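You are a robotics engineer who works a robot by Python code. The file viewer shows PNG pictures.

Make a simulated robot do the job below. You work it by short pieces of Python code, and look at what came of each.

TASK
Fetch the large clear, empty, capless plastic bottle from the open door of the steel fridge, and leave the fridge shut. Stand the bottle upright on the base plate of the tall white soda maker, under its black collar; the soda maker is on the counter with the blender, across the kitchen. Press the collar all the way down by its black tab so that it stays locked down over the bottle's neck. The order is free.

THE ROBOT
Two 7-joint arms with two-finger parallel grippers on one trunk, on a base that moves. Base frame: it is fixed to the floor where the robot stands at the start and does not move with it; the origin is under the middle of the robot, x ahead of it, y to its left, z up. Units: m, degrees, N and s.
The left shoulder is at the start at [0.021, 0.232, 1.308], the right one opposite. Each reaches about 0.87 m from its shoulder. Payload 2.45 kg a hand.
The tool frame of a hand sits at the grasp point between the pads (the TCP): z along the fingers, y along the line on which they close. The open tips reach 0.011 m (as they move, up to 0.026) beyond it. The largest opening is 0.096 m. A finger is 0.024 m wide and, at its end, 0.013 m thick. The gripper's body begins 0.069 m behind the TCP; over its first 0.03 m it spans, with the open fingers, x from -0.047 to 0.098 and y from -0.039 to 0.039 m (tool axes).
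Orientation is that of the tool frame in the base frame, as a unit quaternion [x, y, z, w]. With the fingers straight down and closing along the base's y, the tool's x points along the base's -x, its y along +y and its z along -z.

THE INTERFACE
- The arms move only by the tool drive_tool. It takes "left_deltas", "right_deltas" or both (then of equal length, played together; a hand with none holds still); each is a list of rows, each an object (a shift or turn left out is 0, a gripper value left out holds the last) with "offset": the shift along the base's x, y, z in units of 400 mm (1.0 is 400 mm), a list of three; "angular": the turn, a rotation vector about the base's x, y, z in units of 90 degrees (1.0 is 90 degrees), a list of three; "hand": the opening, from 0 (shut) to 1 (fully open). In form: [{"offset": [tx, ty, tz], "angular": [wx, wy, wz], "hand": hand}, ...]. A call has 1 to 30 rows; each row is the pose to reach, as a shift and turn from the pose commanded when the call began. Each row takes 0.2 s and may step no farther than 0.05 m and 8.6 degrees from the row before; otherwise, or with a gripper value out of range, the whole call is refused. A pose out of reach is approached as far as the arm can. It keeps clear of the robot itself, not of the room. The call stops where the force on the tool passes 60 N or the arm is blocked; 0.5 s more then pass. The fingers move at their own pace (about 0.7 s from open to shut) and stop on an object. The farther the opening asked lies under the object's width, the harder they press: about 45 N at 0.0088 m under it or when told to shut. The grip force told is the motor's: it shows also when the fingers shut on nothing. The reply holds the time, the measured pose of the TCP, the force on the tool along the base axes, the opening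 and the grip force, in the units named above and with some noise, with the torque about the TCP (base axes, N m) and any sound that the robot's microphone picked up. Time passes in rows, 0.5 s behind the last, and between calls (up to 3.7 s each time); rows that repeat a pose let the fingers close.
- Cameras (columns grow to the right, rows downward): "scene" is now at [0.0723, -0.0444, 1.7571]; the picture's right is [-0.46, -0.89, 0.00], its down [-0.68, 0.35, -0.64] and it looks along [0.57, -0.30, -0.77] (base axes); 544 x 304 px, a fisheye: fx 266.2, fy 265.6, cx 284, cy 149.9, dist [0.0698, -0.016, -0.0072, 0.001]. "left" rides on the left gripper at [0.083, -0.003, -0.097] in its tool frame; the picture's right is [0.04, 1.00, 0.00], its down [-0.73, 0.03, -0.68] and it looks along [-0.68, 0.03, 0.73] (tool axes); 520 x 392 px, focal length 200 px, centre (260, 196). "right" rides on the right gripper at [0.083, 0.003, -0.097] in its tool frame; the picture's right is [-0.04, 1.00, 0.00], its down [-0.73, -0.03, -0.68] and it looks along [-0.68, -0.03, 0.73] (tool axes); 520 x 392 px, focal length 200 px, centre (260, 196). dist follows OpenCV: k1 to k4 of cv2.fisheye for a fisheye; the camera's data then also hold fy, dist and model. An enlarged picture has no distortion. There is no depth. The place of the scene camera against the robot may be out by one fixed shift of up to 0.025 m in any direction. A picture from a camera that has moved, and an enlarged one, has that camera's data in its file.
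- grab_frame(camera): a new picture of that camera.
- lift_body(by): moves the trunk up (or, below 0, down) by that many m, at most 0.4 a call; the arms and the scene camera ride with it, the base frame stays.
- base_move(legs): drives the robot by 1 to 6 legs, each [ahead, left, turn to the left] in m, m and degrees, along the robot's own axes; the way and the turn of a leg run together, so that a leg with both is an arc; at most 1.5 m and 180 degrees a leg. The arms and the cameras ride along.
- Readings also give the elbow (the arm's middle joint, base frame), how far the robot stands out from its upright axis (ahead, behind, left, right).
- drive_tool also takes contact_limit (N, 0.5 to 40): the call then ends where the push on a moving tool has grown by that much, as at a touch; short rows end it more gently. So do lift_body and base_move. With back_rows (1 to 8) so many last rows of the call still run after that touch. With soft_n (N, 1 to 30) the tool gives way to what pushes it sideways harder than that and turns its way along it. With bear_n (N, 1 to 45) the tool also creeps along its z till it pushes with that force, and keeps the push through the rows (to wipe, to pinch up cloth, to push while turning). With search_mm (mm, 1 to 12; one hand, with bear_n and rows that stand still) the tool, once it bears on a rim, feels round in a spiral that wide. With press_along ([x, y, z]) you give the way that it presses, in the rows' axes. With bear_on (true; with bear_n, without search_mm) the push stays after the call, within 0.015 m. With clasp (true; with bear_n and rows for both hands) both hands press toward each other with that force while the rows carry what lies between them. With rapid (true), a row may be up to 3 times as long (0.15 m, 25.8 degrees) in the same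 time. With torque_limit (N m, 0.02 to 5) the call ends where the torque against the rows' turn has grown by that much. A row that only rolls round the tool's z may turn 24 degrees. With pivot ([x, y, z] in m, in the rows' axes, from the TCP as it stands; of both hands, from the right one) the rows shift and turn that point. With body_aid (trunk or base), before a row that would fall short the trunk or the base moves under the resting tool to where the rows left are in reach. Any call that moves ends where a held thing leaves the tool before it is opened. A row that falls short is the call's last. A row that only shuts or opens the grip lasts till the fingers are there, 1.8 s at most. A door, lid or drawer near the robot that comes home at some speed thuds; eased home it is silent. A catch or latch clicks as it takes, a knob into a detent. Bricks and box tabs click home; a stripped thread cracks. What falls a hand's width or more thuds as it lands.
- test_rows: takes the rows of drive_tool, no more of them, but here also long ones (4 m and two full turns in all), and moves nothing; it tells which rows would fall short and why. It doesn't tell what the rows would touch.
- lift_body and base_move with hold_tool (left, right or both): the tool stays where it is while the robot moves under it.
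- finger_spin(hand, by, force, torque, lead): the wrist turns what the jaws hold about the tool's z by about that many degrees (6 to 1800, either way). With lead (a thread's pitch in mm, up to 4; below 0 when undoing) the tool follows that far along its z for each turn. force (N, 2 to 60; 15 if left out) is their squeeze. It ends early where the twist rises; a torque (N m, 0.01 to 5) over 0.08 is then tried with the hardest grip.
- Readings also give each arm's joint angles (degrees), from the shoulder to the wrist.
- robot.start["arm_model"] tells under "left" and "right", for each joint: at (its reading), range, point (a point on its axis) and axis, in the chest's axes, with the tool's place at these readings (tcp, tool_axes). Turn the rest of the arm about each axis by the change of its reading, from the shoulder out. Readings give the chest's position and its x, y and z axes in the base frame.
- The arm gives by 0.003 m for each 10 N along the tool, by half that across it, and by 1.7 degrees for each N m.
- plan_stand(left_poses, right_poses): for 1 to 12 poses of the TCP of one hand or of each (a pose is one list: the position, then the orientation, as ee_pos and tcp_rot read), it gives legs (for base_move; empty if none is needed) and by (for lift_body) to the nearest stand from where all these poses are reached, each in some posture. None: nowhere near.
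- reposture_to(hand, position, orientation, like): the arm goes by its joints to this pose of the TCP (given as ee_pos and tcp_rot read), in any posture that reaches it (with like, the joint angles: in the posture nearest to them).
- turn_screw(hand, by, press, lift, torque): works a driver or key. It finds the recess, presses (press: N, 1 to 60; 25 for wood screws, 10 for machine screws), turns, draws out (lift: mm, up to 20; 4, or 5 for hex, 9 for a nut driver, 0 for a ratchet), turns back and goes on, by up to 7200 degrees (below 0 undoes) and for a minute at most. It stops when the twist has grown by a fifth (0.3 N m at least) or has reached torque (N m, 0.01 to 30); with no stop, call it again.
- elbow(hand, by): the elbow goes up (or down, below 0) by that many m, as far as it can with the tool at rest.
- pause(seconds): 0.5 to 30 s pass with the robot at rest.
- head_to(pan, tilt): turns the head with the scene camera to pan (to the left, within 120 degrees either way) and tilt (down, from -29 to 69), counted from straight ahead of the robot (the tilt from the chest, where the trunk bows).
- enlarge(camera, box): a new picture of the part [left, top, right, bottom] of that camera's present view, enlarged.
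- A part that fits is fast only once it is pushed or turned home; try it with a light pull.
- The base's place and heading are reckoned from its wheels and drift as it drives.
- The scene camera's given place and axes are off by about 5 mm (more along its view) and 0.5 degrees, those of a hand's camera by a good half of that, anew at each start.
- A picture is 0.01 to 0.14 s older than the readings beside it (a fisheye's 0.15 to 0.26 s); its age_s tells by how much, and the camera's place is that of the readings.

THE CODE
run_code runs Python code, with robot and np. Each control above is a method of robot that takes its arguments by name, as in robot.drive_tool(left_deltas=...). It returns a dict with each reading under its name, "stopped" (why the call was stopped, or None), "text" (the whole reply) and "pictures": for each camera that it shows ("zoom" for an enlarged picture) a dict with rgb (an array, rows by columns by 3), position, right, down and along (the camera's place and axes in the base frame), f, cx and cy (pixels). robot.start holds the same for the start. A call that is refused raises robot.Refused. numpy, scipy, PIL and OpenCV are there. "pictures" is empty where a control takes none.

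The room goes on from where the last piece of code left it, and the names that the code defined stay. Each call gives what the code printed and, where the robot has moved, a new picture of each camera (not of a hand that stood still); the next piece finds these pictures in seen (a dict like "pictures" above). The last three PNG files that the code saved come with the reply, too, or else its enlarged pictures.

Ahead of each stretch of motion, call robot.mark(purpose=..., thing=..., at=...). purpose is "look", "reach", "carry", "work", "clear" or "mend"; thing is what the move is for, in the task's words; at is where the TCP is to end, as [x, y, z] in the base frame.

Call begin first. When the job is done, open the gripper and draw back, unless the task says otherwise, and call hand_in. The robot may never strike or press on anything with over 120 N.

Request:
begin()

```text
The code runs in /workdir/runs/start0.
clock: 0.0
left_ee_pos: [0.3606, 0.1315, 1.4548]
left_tcp_rot: [0.0, 1.0, 0.0, 0.0]
left_wrist_force: [0.2, -0.3, -0.9]
left_torque: [0.01, 0.02, -0.01]
left_gripper_width: 0.096
left_grasp_force: 0.1
left_joint angles: [131.1, 32.3, -81.7, 93.0, 129.5, -115.1, 72.4]
left_elbow: [0.2467, 0.3916, 1.5128]
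right_ee_pos: [0.2776, -0.1473, 1.4527]
right_tcp_rot: [0.0, 1.0, 0.0, -0.001]
right_wrist_force: [-0.2, -0.4, -0.3]
right_torque: [0.0, -0.01, 0.0]
right_gripper_width: 0.096
right_grasp_force: 0.0
right_joint angles: [131.9, 38.0, -73.7, 106.9, -41.8, 115.1, -94.7]
right_elbow: [0.2299, -0.4231, 1.5069]
trunk travel left (down, up): [-0.475, 0.092]
robot x, y, heading: [-0.0007, 0.0037, 0.0]
stands out: [0.408, 0.28, 0.462, 0.493]
chest position: [0.0049, -0.0003, 1.3068]
chest axes: [[1.0, 0.0, -0.007], [0.0, 1.0, 0.0002], [0.007, -0.0002, 1.0]]
head pan, tilt: [-27.5, 50.1]
at 0 s; pictures: scene, right, left
```

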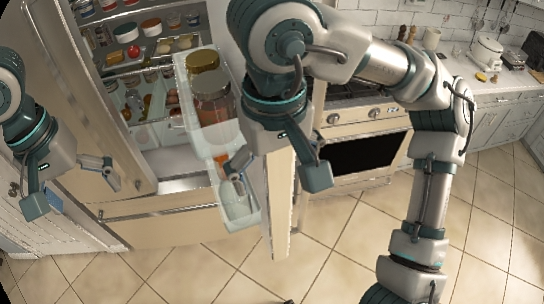

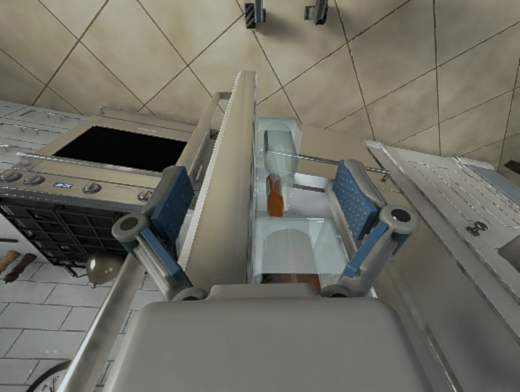

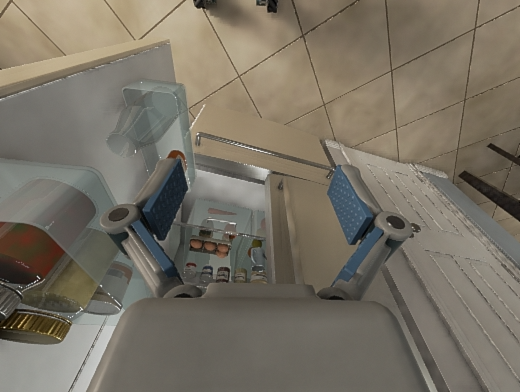

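```python
import json
print(robot.start.keys())
for k,v in robot.start['pictures'].items():
    print(k,{a:(b if a!='rgb' else b.shape) for a,b in v.items()})
print(robot.start['arm_model'])
robot.enlarge(camera='scene',box=[130,90,330,280])
robot.enlarge(camera='left',box=[60,40,260,200])
robot.enlarge(camera='right',box=[200,90,360,240])
```

```text
dict_keys(['stopped', 'text', 'clock', 'left_ee_pos', 'left_tcp_rot', 'left_wrist_force', 'left_torque', 'left_gripper_width', 'left_grasp_force', 'left_joint angles', 'left_elbow', 'right_ee_pos', 'right_tcp_rot', 'right_wrist_force', 'right_torque', 'right_gripper_width', 'right_grasp_force', 'right_joint angles', 'right_elbow', 'trunk travel left (down, up)', 'robot x, y, heading', 'stands out', 'chest position', 'chest axes', 'head pan, tilt', 'pictures', 'arm_model'])
scene {'position': array([ 0.0723, -0.0444,  1.7571]), 'right': array([-0.4625, -0.8866,  0.0012]), 'down': array([-0.682 ,  0.3549, -0.6394]), 'along': array([ 0.5665, -0.2966, -0.7688]), 'f': 266.2, 'cx': 284.0, 'cy': 149.9, 'fy': 265.6, 'dist': array([ 0.0698, -0.016 , -0.0072,  0.001 ]), 'model': 'fisheye', 'age_s': 0.233, 'rgb': (304, 544, 3)}
right {'position': array([ 0.1957, -0.1434,  1.5506]), 'right': array([ 4.110e-02,  9.992e-01, -1.000e-04]), 'down': array([ 0.7339, -0.0301,  0.6785]), 'along': array([ 0.6779, -0.028 , -0.7346]), 'f': 199.6, 'cx': 260.0, 'cy': 196.0, 'age_s': 0.116, 'rgb': (392, 520, 3)}
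left {'position': array([0.277 , 0.1288, 1.5543]), 'right': array([-3.830e-02,  9.993e-01,  3.000e-04]), 'down': array([0.7359, 0.028 , 0.6764]), 'along': array([ 0.6759,  0.0261, -0.7365]), 'f': 199.6, 'cx': 260.0, 'cy': 196.0, 'age_s': 0.103, 'rgb': (392, 520, 3)}
{'left': {'at': [131.11, 32.31, -81.68, 92.98, 129.51, -115.14, 72.38], 'range': [[-66.0, 170.0], [-23.0, 147.0], [-147.0, 147.0], [2.0, 144.0], [-164.0, 164.0], [-115.0, 115.0], [-172.0, 172.0]], 'point': [[0.016, 0.1617, 0.0012], [0.016, 0.2327, 0.0012], [0.0814, 0.2877, 0.0586], [0.2431, 0.3907, 0.2065], [0.2901, 0.3181, 0.2676], [0.348, 0.1323, 0.3598], [0.3484, 0.1322, 0.3048]], 'axis': [[0.0, -1.0, 0.0002], [-0.6599, 0.0002, 0.7514], [-0.6351, -0.5346, -0.5576], [0.711, -0.1224, -0.6925], [-0.2685, 0.8629, -0.4282], [-0.9538, -0.3004, -0.0074], [-0.0081, 0.0013, 1.0]], 'slides': [False, False, False, False, False, False, False], 'tcp': [0.3496, 0.132, 0.1532], 'tool_axes': [[-1.0, 0.0024, -0.0081], [0.0025, 1.0, -0.0012], [0.0081, -0.0013, -1.0]]}, 'right': {'at': [131.91, 38.04, -73.7, 106.93, -41.78, 115.1, -94.66], 'range': [[-66.0, 170.0], [-23.0, 147.0], [-147.0, 147.0], [2.0, 144.0], [-164.0, 164.0], [-115.0, 115.0], [-172.0, 172.0]], 'point': [[0.016, -0.1611, 0.0013], [0.016, -0.2321, 0.0013], [0.0762, -0.2956, 0.0557], [0.2242, -0.4206, 0.2009], [0.2505, -0.3403, 0.2647], [0.2656, -0.1459, 0.3562], [0.2661, -0.1459, 0.3012]], 'axis': [[0.0, -1.0, 0.0002], [0.6703, -0.0002, -0.7421], [0.5845, -0.6161, 0.528], [-0.7717, -0.2209, 0.5964], [0.0698, 0.9027, 0.4247], [-0.9966, 0.0814, -0.0091], [0.0091, -0.0002, -1.0]], 'slides': [False, False, False, False, False, False, False], 'tcp': [0.2674, -0.1459, 0.1496], 'tool_axes': [[-1.0, 0.0001, -0.0091], [0.0001, 1.0, -0.0002], [0.0091, -0.0002, -1.0]]}}
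at 0 s; pictures: 002_zoom.png, 003_zoom.png, 004_zoom.png
```

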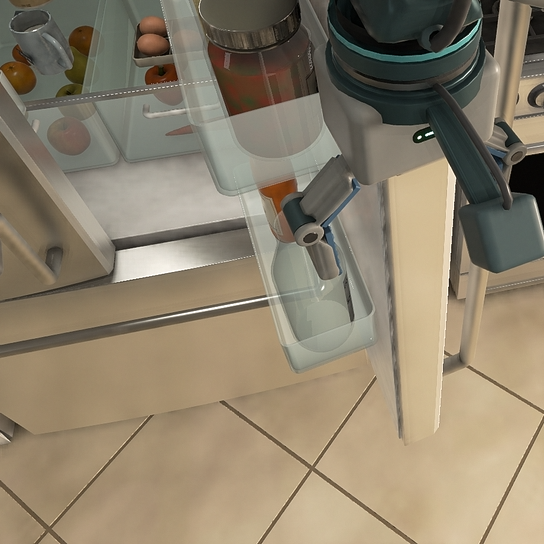

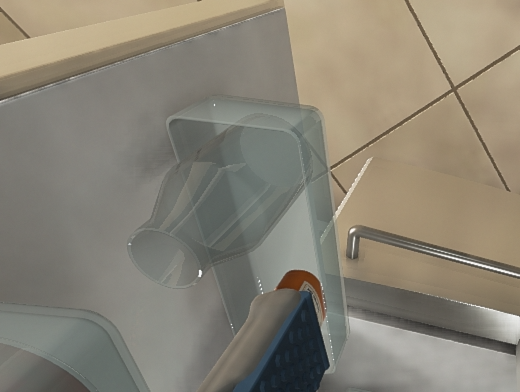

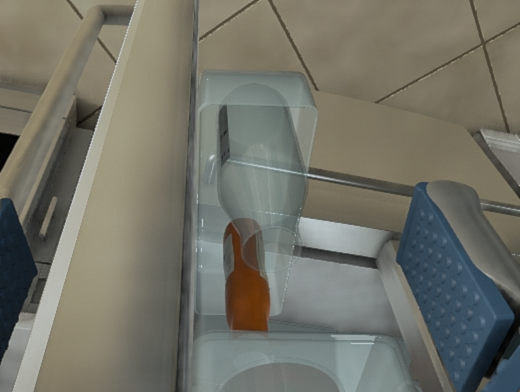

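```python
import cv2
from PIL import Image, ImageDraw
from scipy.spatial.transform import Rotation as Rot
def ray(p,u,v):
    x=(u-p['cx'])/p['f']; y=(v-p['cy'])/p.get('fy',p['f'])
    if p.get('model')=='fisheye' and p.get('dist') is not None:
        td=np.hypot(x,y); k=p['dist']; t=td
        for i in range(30):
            t-= (t*(1+k[0]*t**2+k[1]*t**4+k[2]*t**6+k[3]*t**8)-td)/(1+3*k[0]*t**2+5*k[1]*t**4+7*k[2]*t**6+9*k[3]*t**8)
        s=np.sin(t)/max(td,1e-9); d=x*s*np.array(p['right'])+y*s*np.array(p['down'])+np.cos(t)*np.array(p['along'])
    else:
        d=x*np.array(p['right'])+y*np.array(p['down'])+np.array(p['along'])
    return np.array(p['position']),d/np.linalg.norm(d)
def proj(p,P):
    d=np.array(P)-p['position']; x,y,z=d@p['right'],d@p['down'],d@p['along']
    if p.get('model')=='fisheye' and p.get('dist') is not None:
        r=np.hypot(x,y); t=np.arctan2(r,z); k=p['dist']; td=t*(1+k[0]*t**2+k[1]*t**4+k[2]*t**6+k[3]*t**8)
        return np.array([p['cx']+p['f']*td*x/r,p['cy']+p.get('fy',p['f'])*td*y/r])
    return np.array([p['cx']+p['f']*x/z,p['cy']+p.get('fy',p['f'])*y/z])
def tri(*rs):
    A=np.zeros((3,3));b=np.zeros(3)
    for o,d in rs:
        M=np.eye(3)-np.outer(d,d);A+=M;b+=M@o
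    P=np.linalg.solve(A,b)
    return P.round(4),[round(float(np.linalg.norm(np.cross(P-o,d))),4) for o,d in rs]
def onplane(r,ax,val):
    o,d=r; return (o+d*(val-o[ax])/d[ax]).round(4)
Z={}
def zoom(name,cam,box):
    r=robot.enlarge(camera=cam,box=box); Z[name]=r['pictures']['zoom']; return Z[name]
S0=robot.start['pictures']
a=zoom('l0','left',[95,70,195,170]); print({k:v for k,v in a.items() if k!='rgb'})
b=zoom('r0','right',[240,105,330,205])
c=zoom('s0','scene',[195,140,285,240])
```

```text
{'position': array([0.277 , 0.1288, 1.5543]), 'right': array([-3.830e-02,  9.993e-01,  3.000e-04]), 'down': array([0.7359, 0.028 , 0.6764]), 'along': array([ 0.6759,  0.0261, -0.7365]), 'f': 782.3, 'cx': 710.8, 'cy': 493.9, 'age_s': 0.103}
at 0 s; pictures: 005_zoom.png, 006_zoom.png, 007_zoom.png
```

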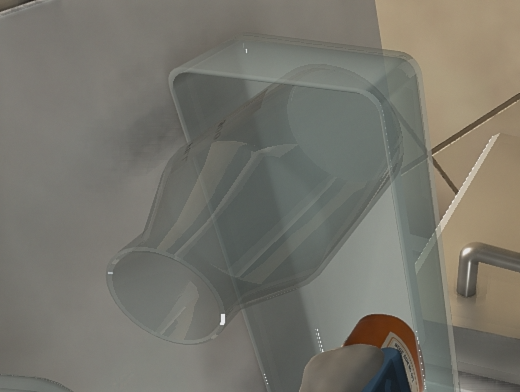

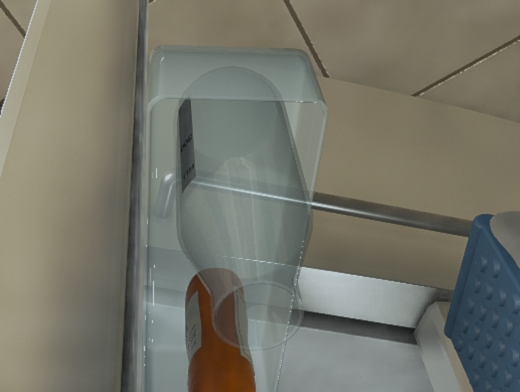

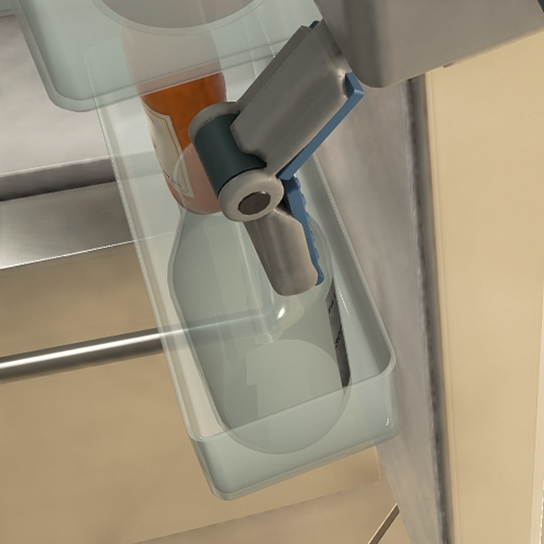

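```python
L,R_,Sx=Z['l0'],Z['r0'],Z['s0']
print('mouth',tri(ray(L,167,294),ray(R_,258,315)))
print('base',tri(ray(L,344,120),ray(R_,232,110),ray(Sx,284,396)))
print('bin top corner near door',tri(ray(L,172,72),ray(R_,152,100),ray(Sx,394,365)))
print('bin top corner outer',tri(ray(L,380,95),ray(R_,324,104),ray(Sx,194,440)))
print('bin bottom outer',tri(ray(L,416,60),ray(R_,303,52),ray(Sx,218,498)))
M=tri(ray(L,167,294),ray(R_,258,315))[0]
for u,v in [(107,270),(227,317),(150,246),(190,343)]: print(onplane(ray(L,u,v),2,M[2]))
for u,v in [(212,312),(303,317),(258,282),(258,348)]: print(onplane(ray(R_,u,v),2,M[2]))
im=[Image.fromarray(S0[k]['rgb']).resize((S0[k]['rgb'].shape[1]*3,S0[k]['rgb'].shape[0]*3),Image.LANCZOS).save(k+'_big.png') for k in S0]
```

```text
mouth (array([ 0.4548, -0.1046,  1.2402]), [0.0001, 0.0001])
base (array([ 0.4483, -0.0985,  1.0184]), [0.0031, 0.0051, 0.0077])
bin top corner near door (array([ 0.4035, -0.1529,  1.0909]), [0.0032, 0.0056, 0.0085])
bin top corner outer (array([ 0.4134, -0.0454,  1.0858]), [0.0035, 0.0061, 0.0094])
bin bottom outer (array([ 0.414 , -0.047 ,  1.0061]), [0.0048, 0.007, 0.0111])
[ 0.4441 -0.1255  1.2402]
[ 0.4652 -0.0824  1.2402]
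[ 0.4323 -0.1021  1.2402]
[ 0.4796 -0.1047  1.2402]
[ 0.452  -0.1283  1.2402]
[ 0.4573 -0.0814  1.2402]
[ 0.4337 -0.1055  1.2402]
[ 0.4779 -0.1037  1.2402]
at 0 s; pictures: scene_big.png, right_big.png, left_big.png
```

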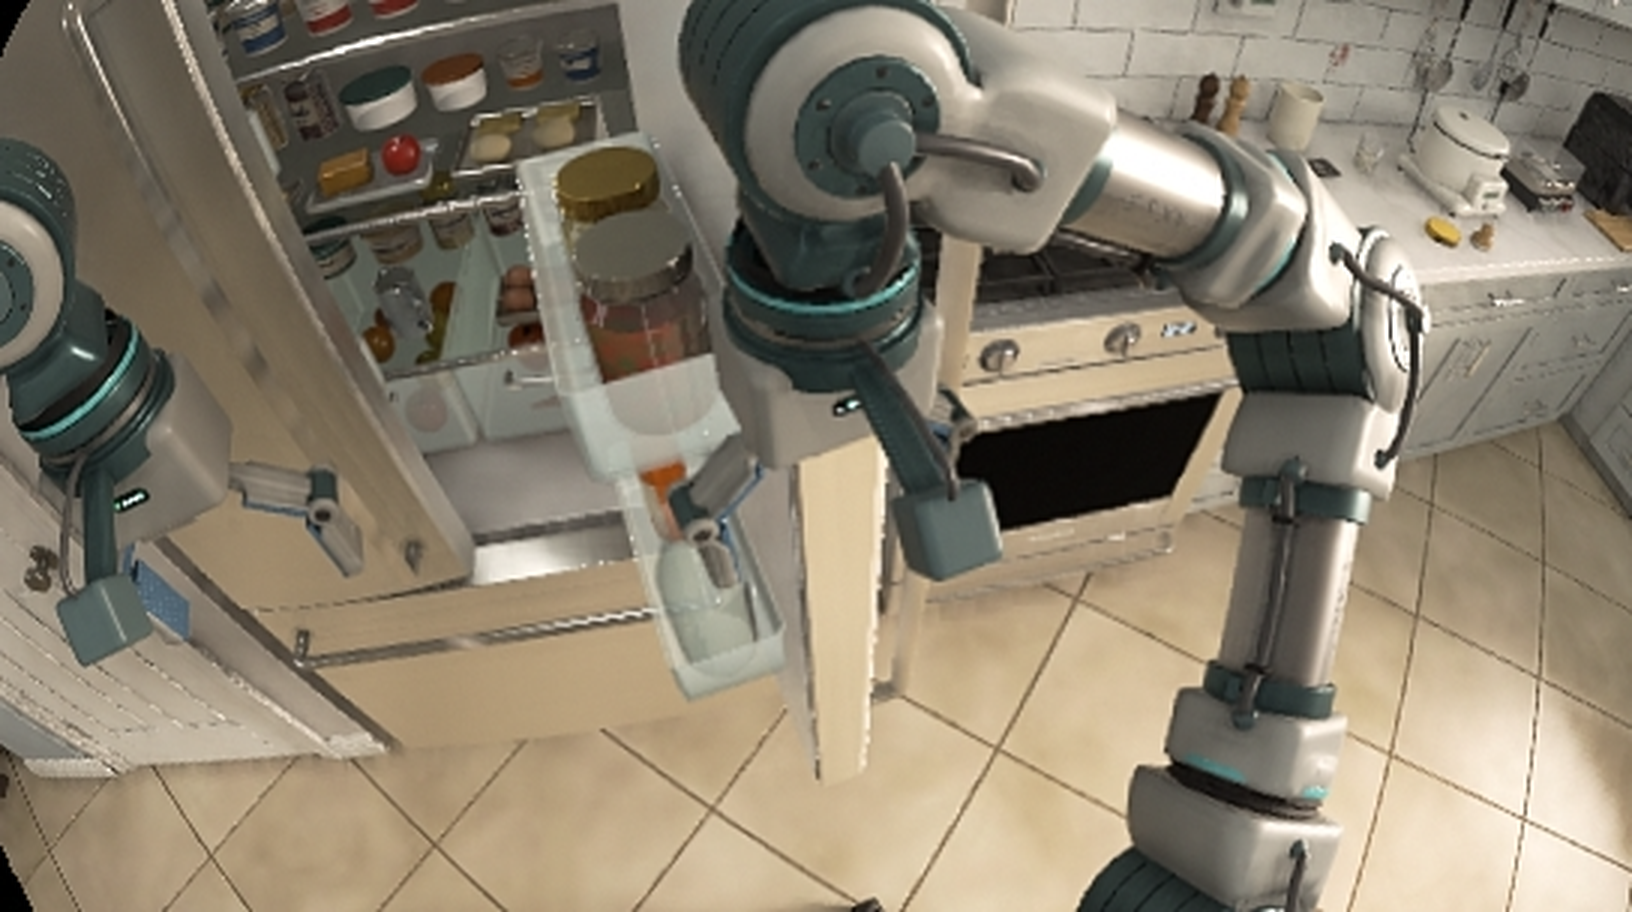

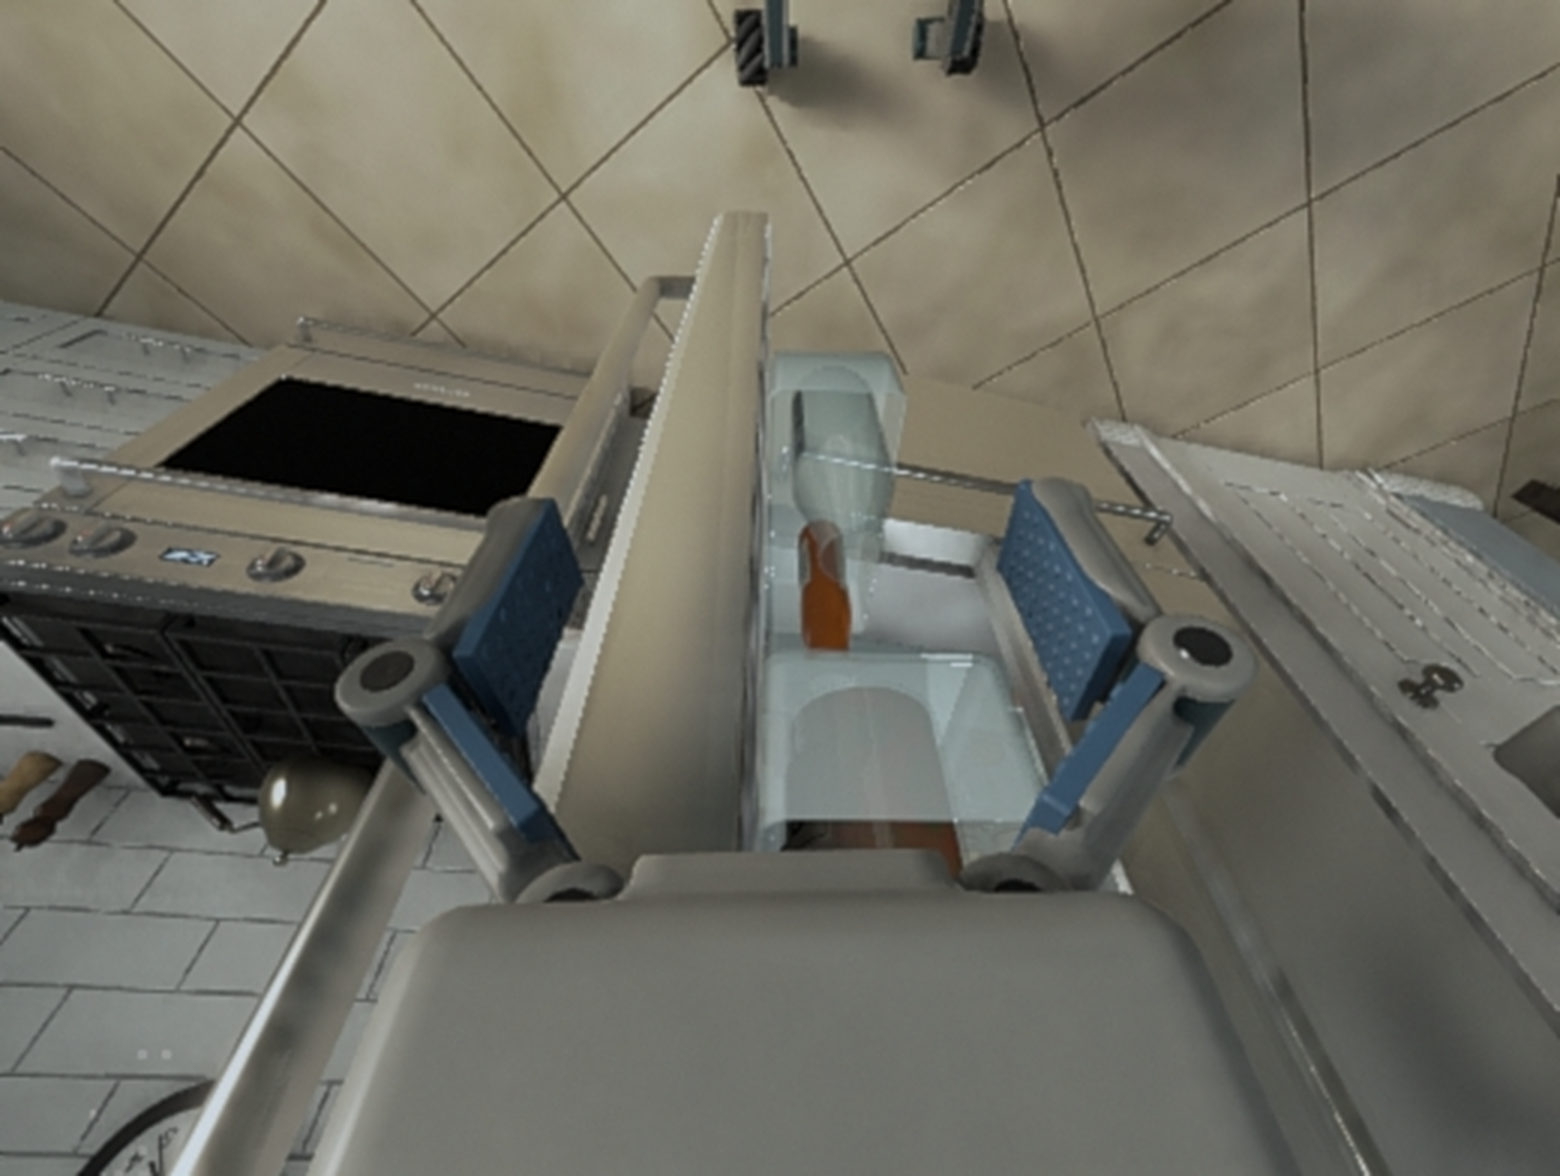

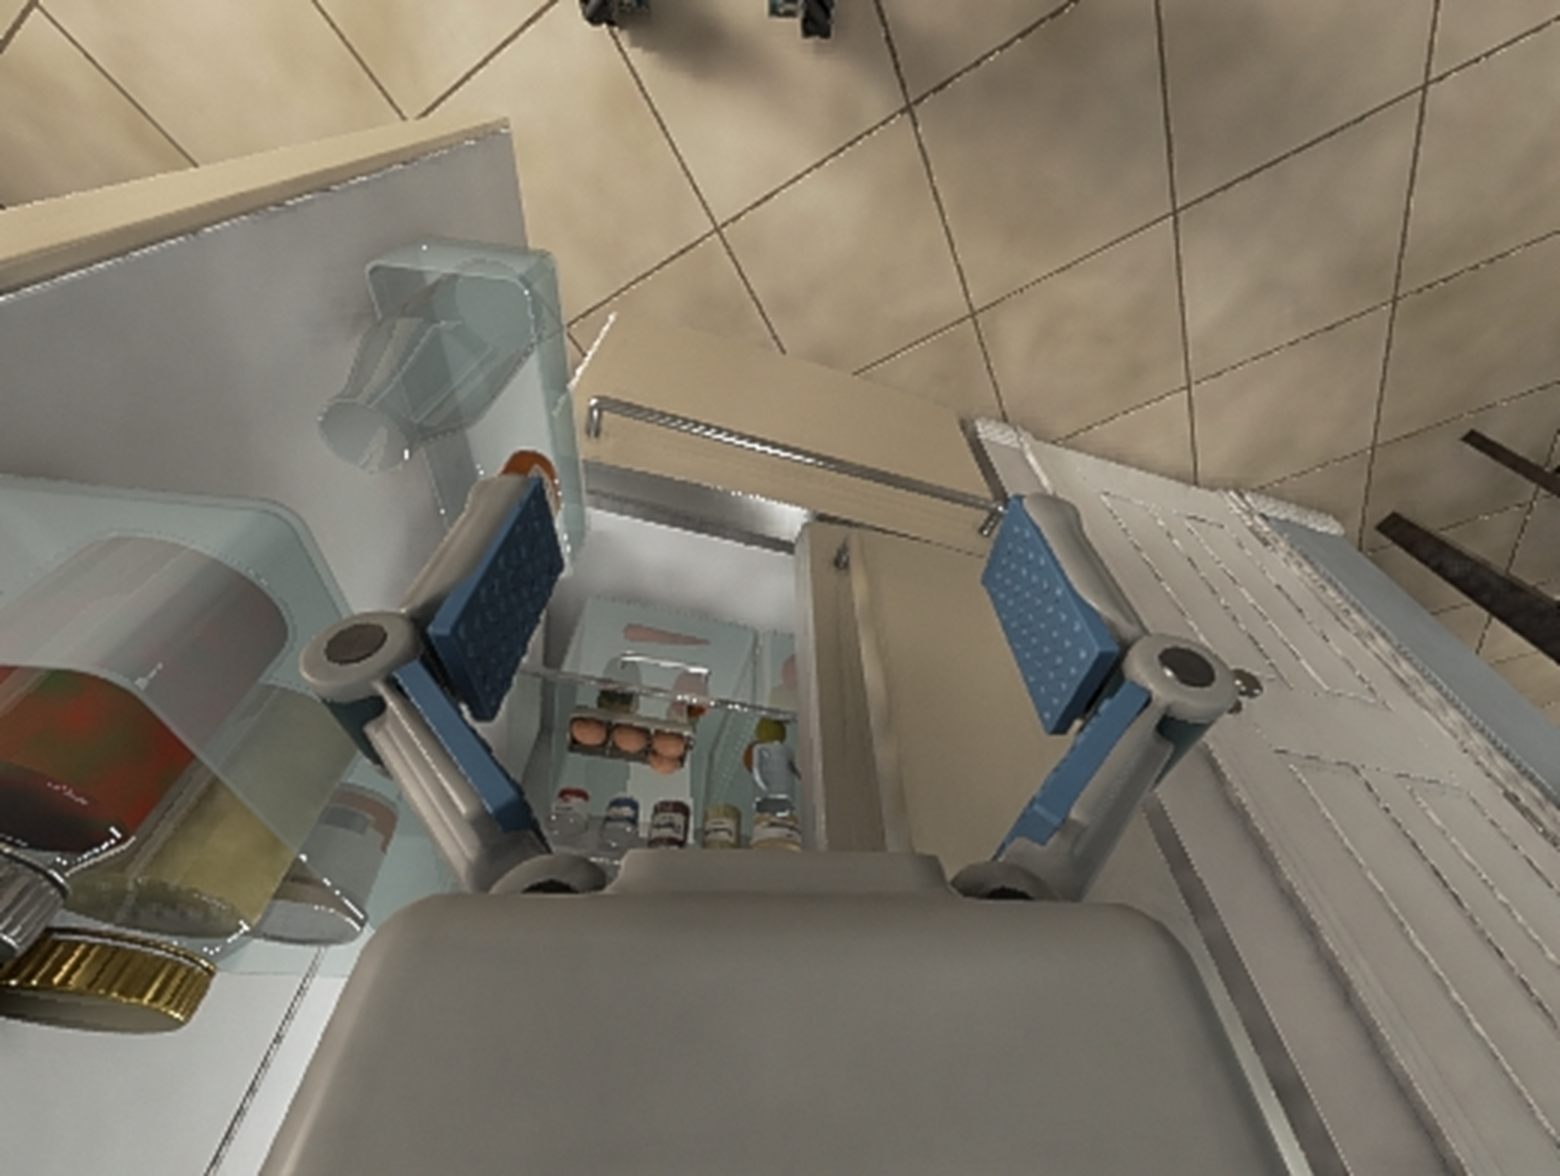

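```python
def rb(k,u,v,S=None): 
    S=S or S0
    return ray(S[k],(u+.5)/3-.5,(v+.5)/3-.5)
print('upper bin bottom outer',tri(rb('left',280,505),rb('right',990,657),rb('scene',597,478)))
print('upper bin bottom outer',tri(rb('left',280,505),rb('right',990,657)))
print('door bottom inner corner',tri(rb('left',508,125),rb('right',768,213),rb('scene',820,780)))
print('door bottom outer corner',tri(rb('right',720,213),rb('scene',866,772)))
print('drawer handle left end',tri(rb('left',1000,503),rb('right',1170,518),rb('scene',300,662)))
print('left door bottom right corner',tri(rb('left',808,518),rb('scene',472,580)))
print('floor fridge left', [onplane(r,2,0) for r in (rb('left',975,420),rb('right',1090,422),rb('scene',385,750))])
print('fridge lower right', onplane(rb('left',614,315),2,0.05), onplane(rb('left',960,410),2,0.05))
for k,(u,v) in [('left',(598,400)),('left',(1000,503))]: print(onplane(rb(k,u,v),2,0.66))
print('handle bottom',tri(rb('right',655,283),rb('scene',900,695)))
zoom('s1','scene',[160,30,290,170])
zoom('l1','left',[0,130,160,340])
```

```text
upper bin bottom outer (array([ 0.412 , -0.0488,  1.3689]), [0.0031, 0.0063, 0.0084])
upper bin bottom outer (array([ 0.4131, -0.0546,  1.3666]), [0.0003, 0.0003])
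door bottom inner corner (array([ 0.3516, -0.1565,  0.747 ]), [0.0053, 0.0102, 0.0114])
door bottom outer corner (array([ 0.3775, -0.2326,  0.576 ]), [0.005, 0.005])
drawer handle left end (array([0.8898, 0.5575, 0.6478]), [0.0084, 0.0093, 0.0176])
left door bottom right corner (array([0.8089, 0.1908, 0.8118]), [0.0015, 0.0015])
floor fridge left [array([1.041, 0.702, 0.   ]), array([1.0255, 0.6891, 0.    ]), array([1.0518, 0.7233, 0.    ])]
fridge lower right [ 0.7801 -0.2529  0.05  ] [0.9893 0.636  0.05  ]
[ 0.7056 -0.1424  0.66  ]
[0.8737 0.5446 0.66  ]
handle bottom (array([ 0.4644, -0.34  ,  0.5739]), [0.0056, 0.0056])
at 0 s; pictures: 008_zoom.png, 009_zoom.png
```

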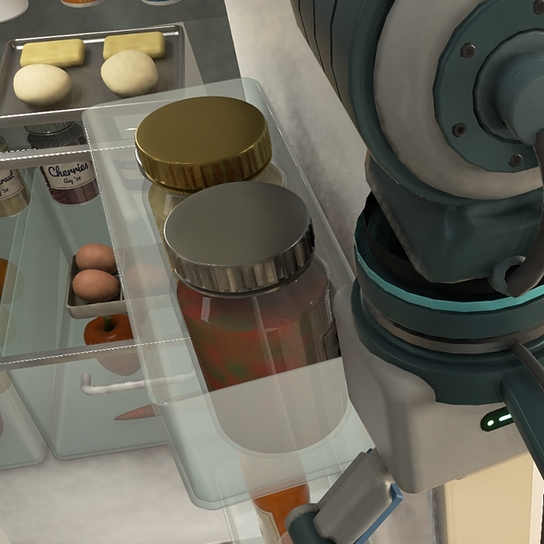

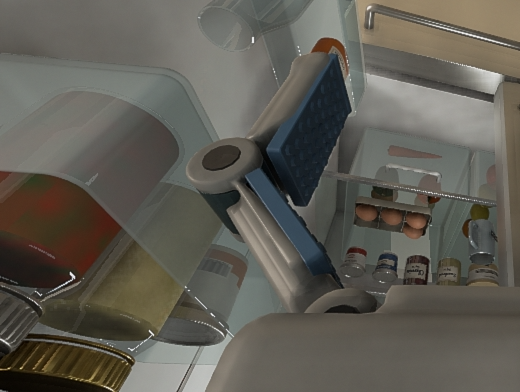

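```python
robot.mark(purpose='look',thing='soda maker',at=[0.3606,0.1315,1.4548])
r=robot.head_to(pan=-110,tilt=18); print(r['text'])
g=robot.grab_frame(camera='scene'); S1=g['pictures']['scene']
def big(p,name,k=3): Image.fromarray(p['rgb']).resize((p['rgb'].shape[1]*k,p['rgb'].shape[0]*k),Image.LANCZOS).save(name)
big(S1,'s1.png')
```

```text
clock: 2.0
left_ee_pos: [0.3606, 0.1315, 1.4551]
left_tcp_rot: [0.0, 1.0, 0.0, -0.001]
left_wrist_force: [-0.2, 0.8, 1.2]
left_torque: [-0.02, 0.01, -0.04]
left_gripper_width: 0.096
left_grasp_force: 0.0
left_joint angles: [131.1, 32.3, -81.7, 92.9, 129.5, -115.2, 72.4]
left_elbow: [0.2492, 0.3894, 1.5128]
right_ee_pos: [0.2777, -0.1474, 1.4529]
right_tcp_rot: [0.0, 1.0, 0.0, -0.001]
right_wrist_force: [-1.1, -0.1, -1.0]
right_torque: [0.01, 0.03, -0.01]
right_gripper_width: 0.096
right_grasp_force: 0.0
right_joint angles: [131.9, 38.0, -73.7, 106.9, -41.8, 115.2, -94.7]
right_elbow: [0.2327, -0.4225, 1.5068]
trunk travel left (down, up): [-0.475, 0.092]
robot x, y, heading: [-0.0007, 0.0037, 0.0]
stands out: [0.408, 0.28, 0.461, 0.493]
chest position: [0.0048, -0.0003, 1.3068]
chest axes: [[1.0, 0.0, -0.0069], [0.0, 1.0, 0.0002], [0.0069, -0.0002, 1.0]]
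head pan, tilt: [-110.0, 18.0]
at 2 s; pictures: scene, s1.png
```

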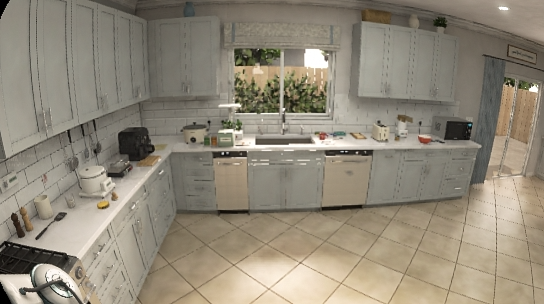

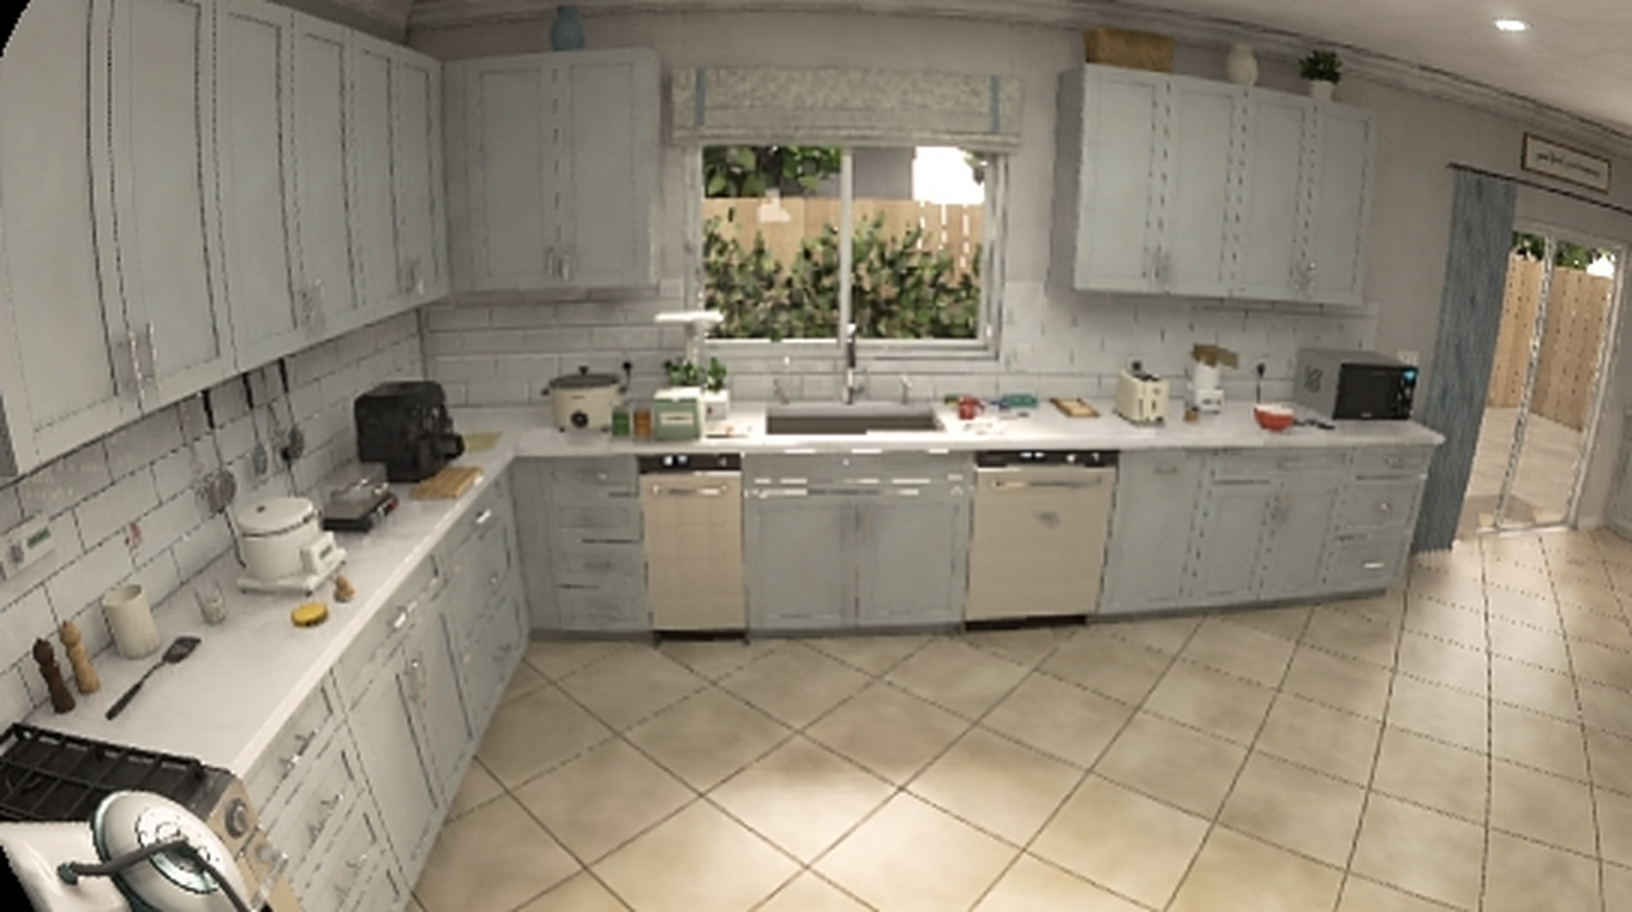

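```python
zoom('a','scene',[350,95,470,160])
r=robot.head_to(pan=120,tilt=18)
g=robot.grab_frame(camera='scene'); S2=g['pictures']['scene']
big(S2,'s2.png')
Image.fromarray(Z['a']['rgb']).save('za.png')
```

```text
at 6 s; pictures: scene, s2.png, za.png
```

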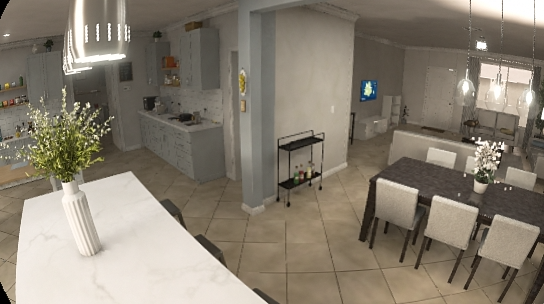

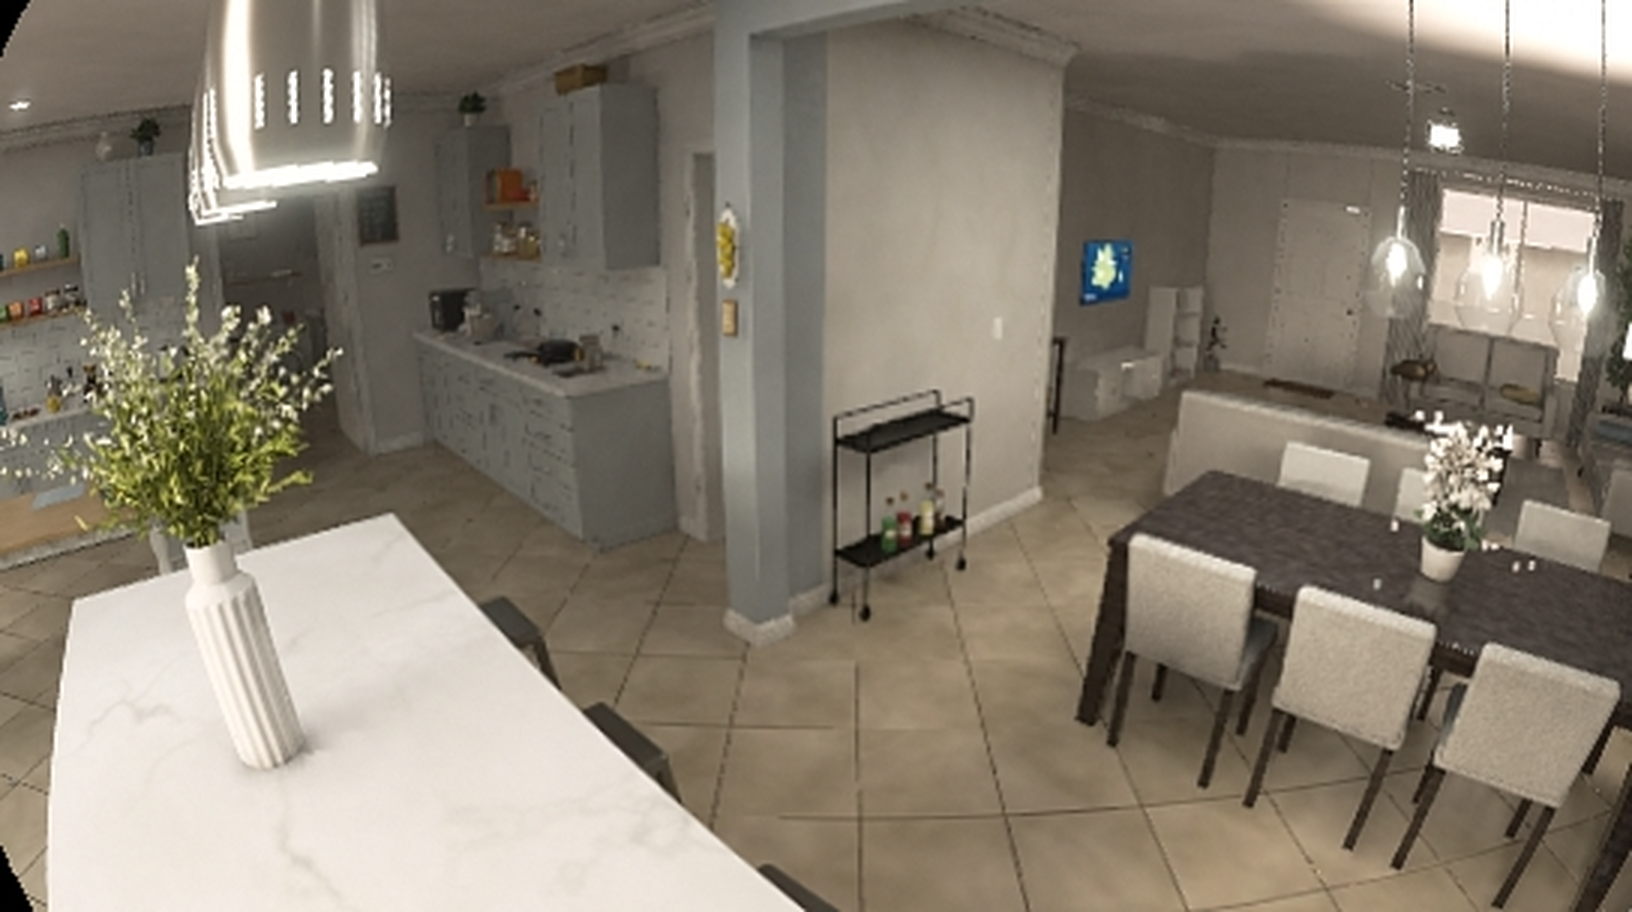

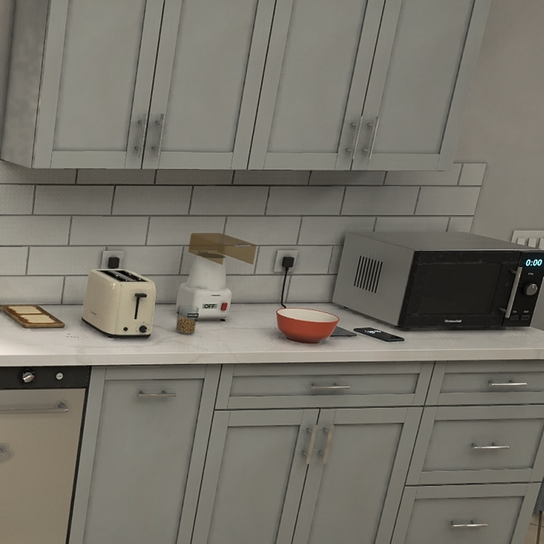

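```python
zoom('b','scene',[135,80,225,145])
zoom('c','scene',[0,95,70,175])
print('island',[onplane(ray(S2,u/3,v/3),2,0.92) for u,v in [(392,514),(75,602),(48,880),(800,905)]])
print('counter2',[onplane(ray(S2,u/3,v/3),2,0.92) for u,v in [(415,335),(570,392),(668,375)]], onplane(ray(S2,590/3,548/3),2,0))
print('counter1',[onplane(ray(S1,u/3,v/3),2,0.92) for u,v in [(240,780),(515,452),(1443,440)]],[onplane(ray(S1,u/3,v/3),2,0.) for u,v in [(530,640),(1400,590),(415,900),(1540,530)]])
```

```text
island [array([-2.4019,  1.2169,  0.92  ]), array([-2.6747,  0.2148,  0.92  ]), array([-1.4628, -0.0945,  0.92  ]), array([-0.5121,  0.7204,  0.92  ])]
counter2 [array([-5.9387,  3.3681,  0.92  ]), array([-3.1437,  2.6308,  0.92  ]), array([-2.9523,  3.1479,  0.92  ])] [-3.2598  2.7402  0.    ]
counter1 [array([ 0.6624, -1.3002,  0.92  ]), array([ 0.2082, -3.1222,  0.92  ]), array([-3.5924, -1.9613,  0.92  ])] [array([ 0.2863, -3.3062,  0.    ]), array([-3.8866, -2.1571,  0.    ]), array([ 0.6413, -1.8584, -0.    ]), array([-5.7799, -2.1658,  0.    ])]
at 6 s; pictures: 017_zoom.png, 018_zoom.png
```

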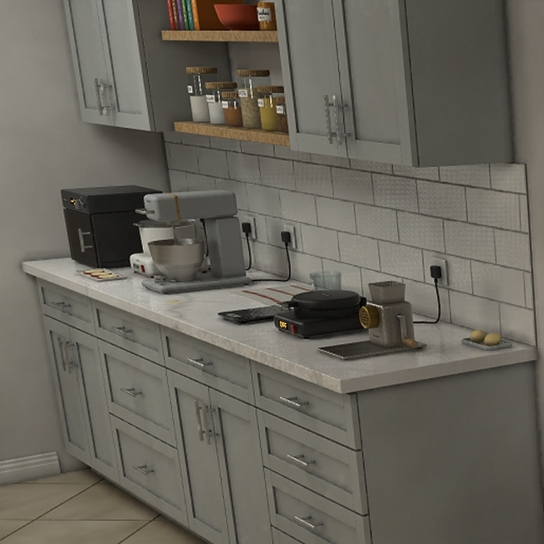

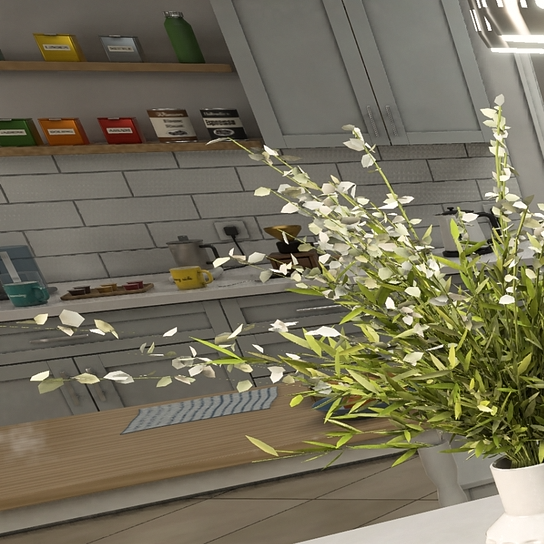

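```python
def closest(r,axy):
    o,d=r; t=((np.array(axy)-o[:2])@d[:2])/(d[:2]@d[:2]); P=o+t*d
    s=np.cross(d[:2]/np.linalg.norm(d[:2]),np.array(axy)-o[:2])
    return round(float(s),4),round(float(P[2]),3)
ax=[0.4548,-0.1046]
print('R')
for u,v in [(179,110),(177,170),(179,220),(190,255),(205,275),(213,300),(283,100),(295,150),(308,200),(305,250),(298,285),(303,317)]: print((u,v),closest(ray(Z['r0'],u,v),ax))
print('L')
for u,v in [(285,82),(240,110),(185,147),(165,170),(152,205),(140,235),(115,255),(398,175),(360,228),(325,270),(290,293),(250,303),(230,315)]: print((u,v),closest(ray(Z['l0'],u,v),ax))
a=zoom('l2','left',[100,80,190,165])
for k in ['l0','r0']:
    im=cv2.resize(Z[k]['rgb'],None,fx=3,fy=3,interpolation=cv2.INTER_CUBIC)
    im=np.clip((im.astype(float)-60)*2,0,255).astype(np.uint8)
    Image.fromarray(im).save(k+'.png')
print('orange base',tri(ray(Z['l0'],380,345),ray(Z['r0'],215,295)))
```

```text
R
(179, 110) (0.0369, 1.001)
(177, 170) (0.0397, 1.09)
(179, 220) (0.0393, 1.149)
(190, 255) (0.0336, 1.185)
(205, 275) (0.0259, 1.203)
(213, 300) (0.0225, 1.225)
(283, 100) (-0.0391, 1.016)
(295, 150) (-0.0385, 1.089)
(308, 200) (-0.0386, 1.15)
(305, 250) (-0.0304, 1.196)
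(298, 285) (-0.0228, 1.223)
(303, 317) (-0.022, 1.249)
L
(285, 82) (0.0365, 1.038)
(240, 110) (0.0381, 1.096)
(185, 147) (0.0388, 1.156)
(165, 170) (0.0361, 1.18)
(152, 205) (0.0285, 1.203)
(140, 235) (0.0227, 1.223)
(115, 255) (0.0227, 1.243)
(398, 175) (-0.0417, 1.019)
(360, 228) (-0.0431, 1.101)
(325, 270) (-0.0422, 1.156)
(290, 293) (-0.0362, 1.189)
(250, 303) (-0.0258, 1.212)
(230, 315) (-0.0229, 1.227)
orange base (array([ 0.6122, -0.1157,  1.026 ]), [0.0016, 0.0016])
at 6 s; pictures: l0.png, r0.png
```

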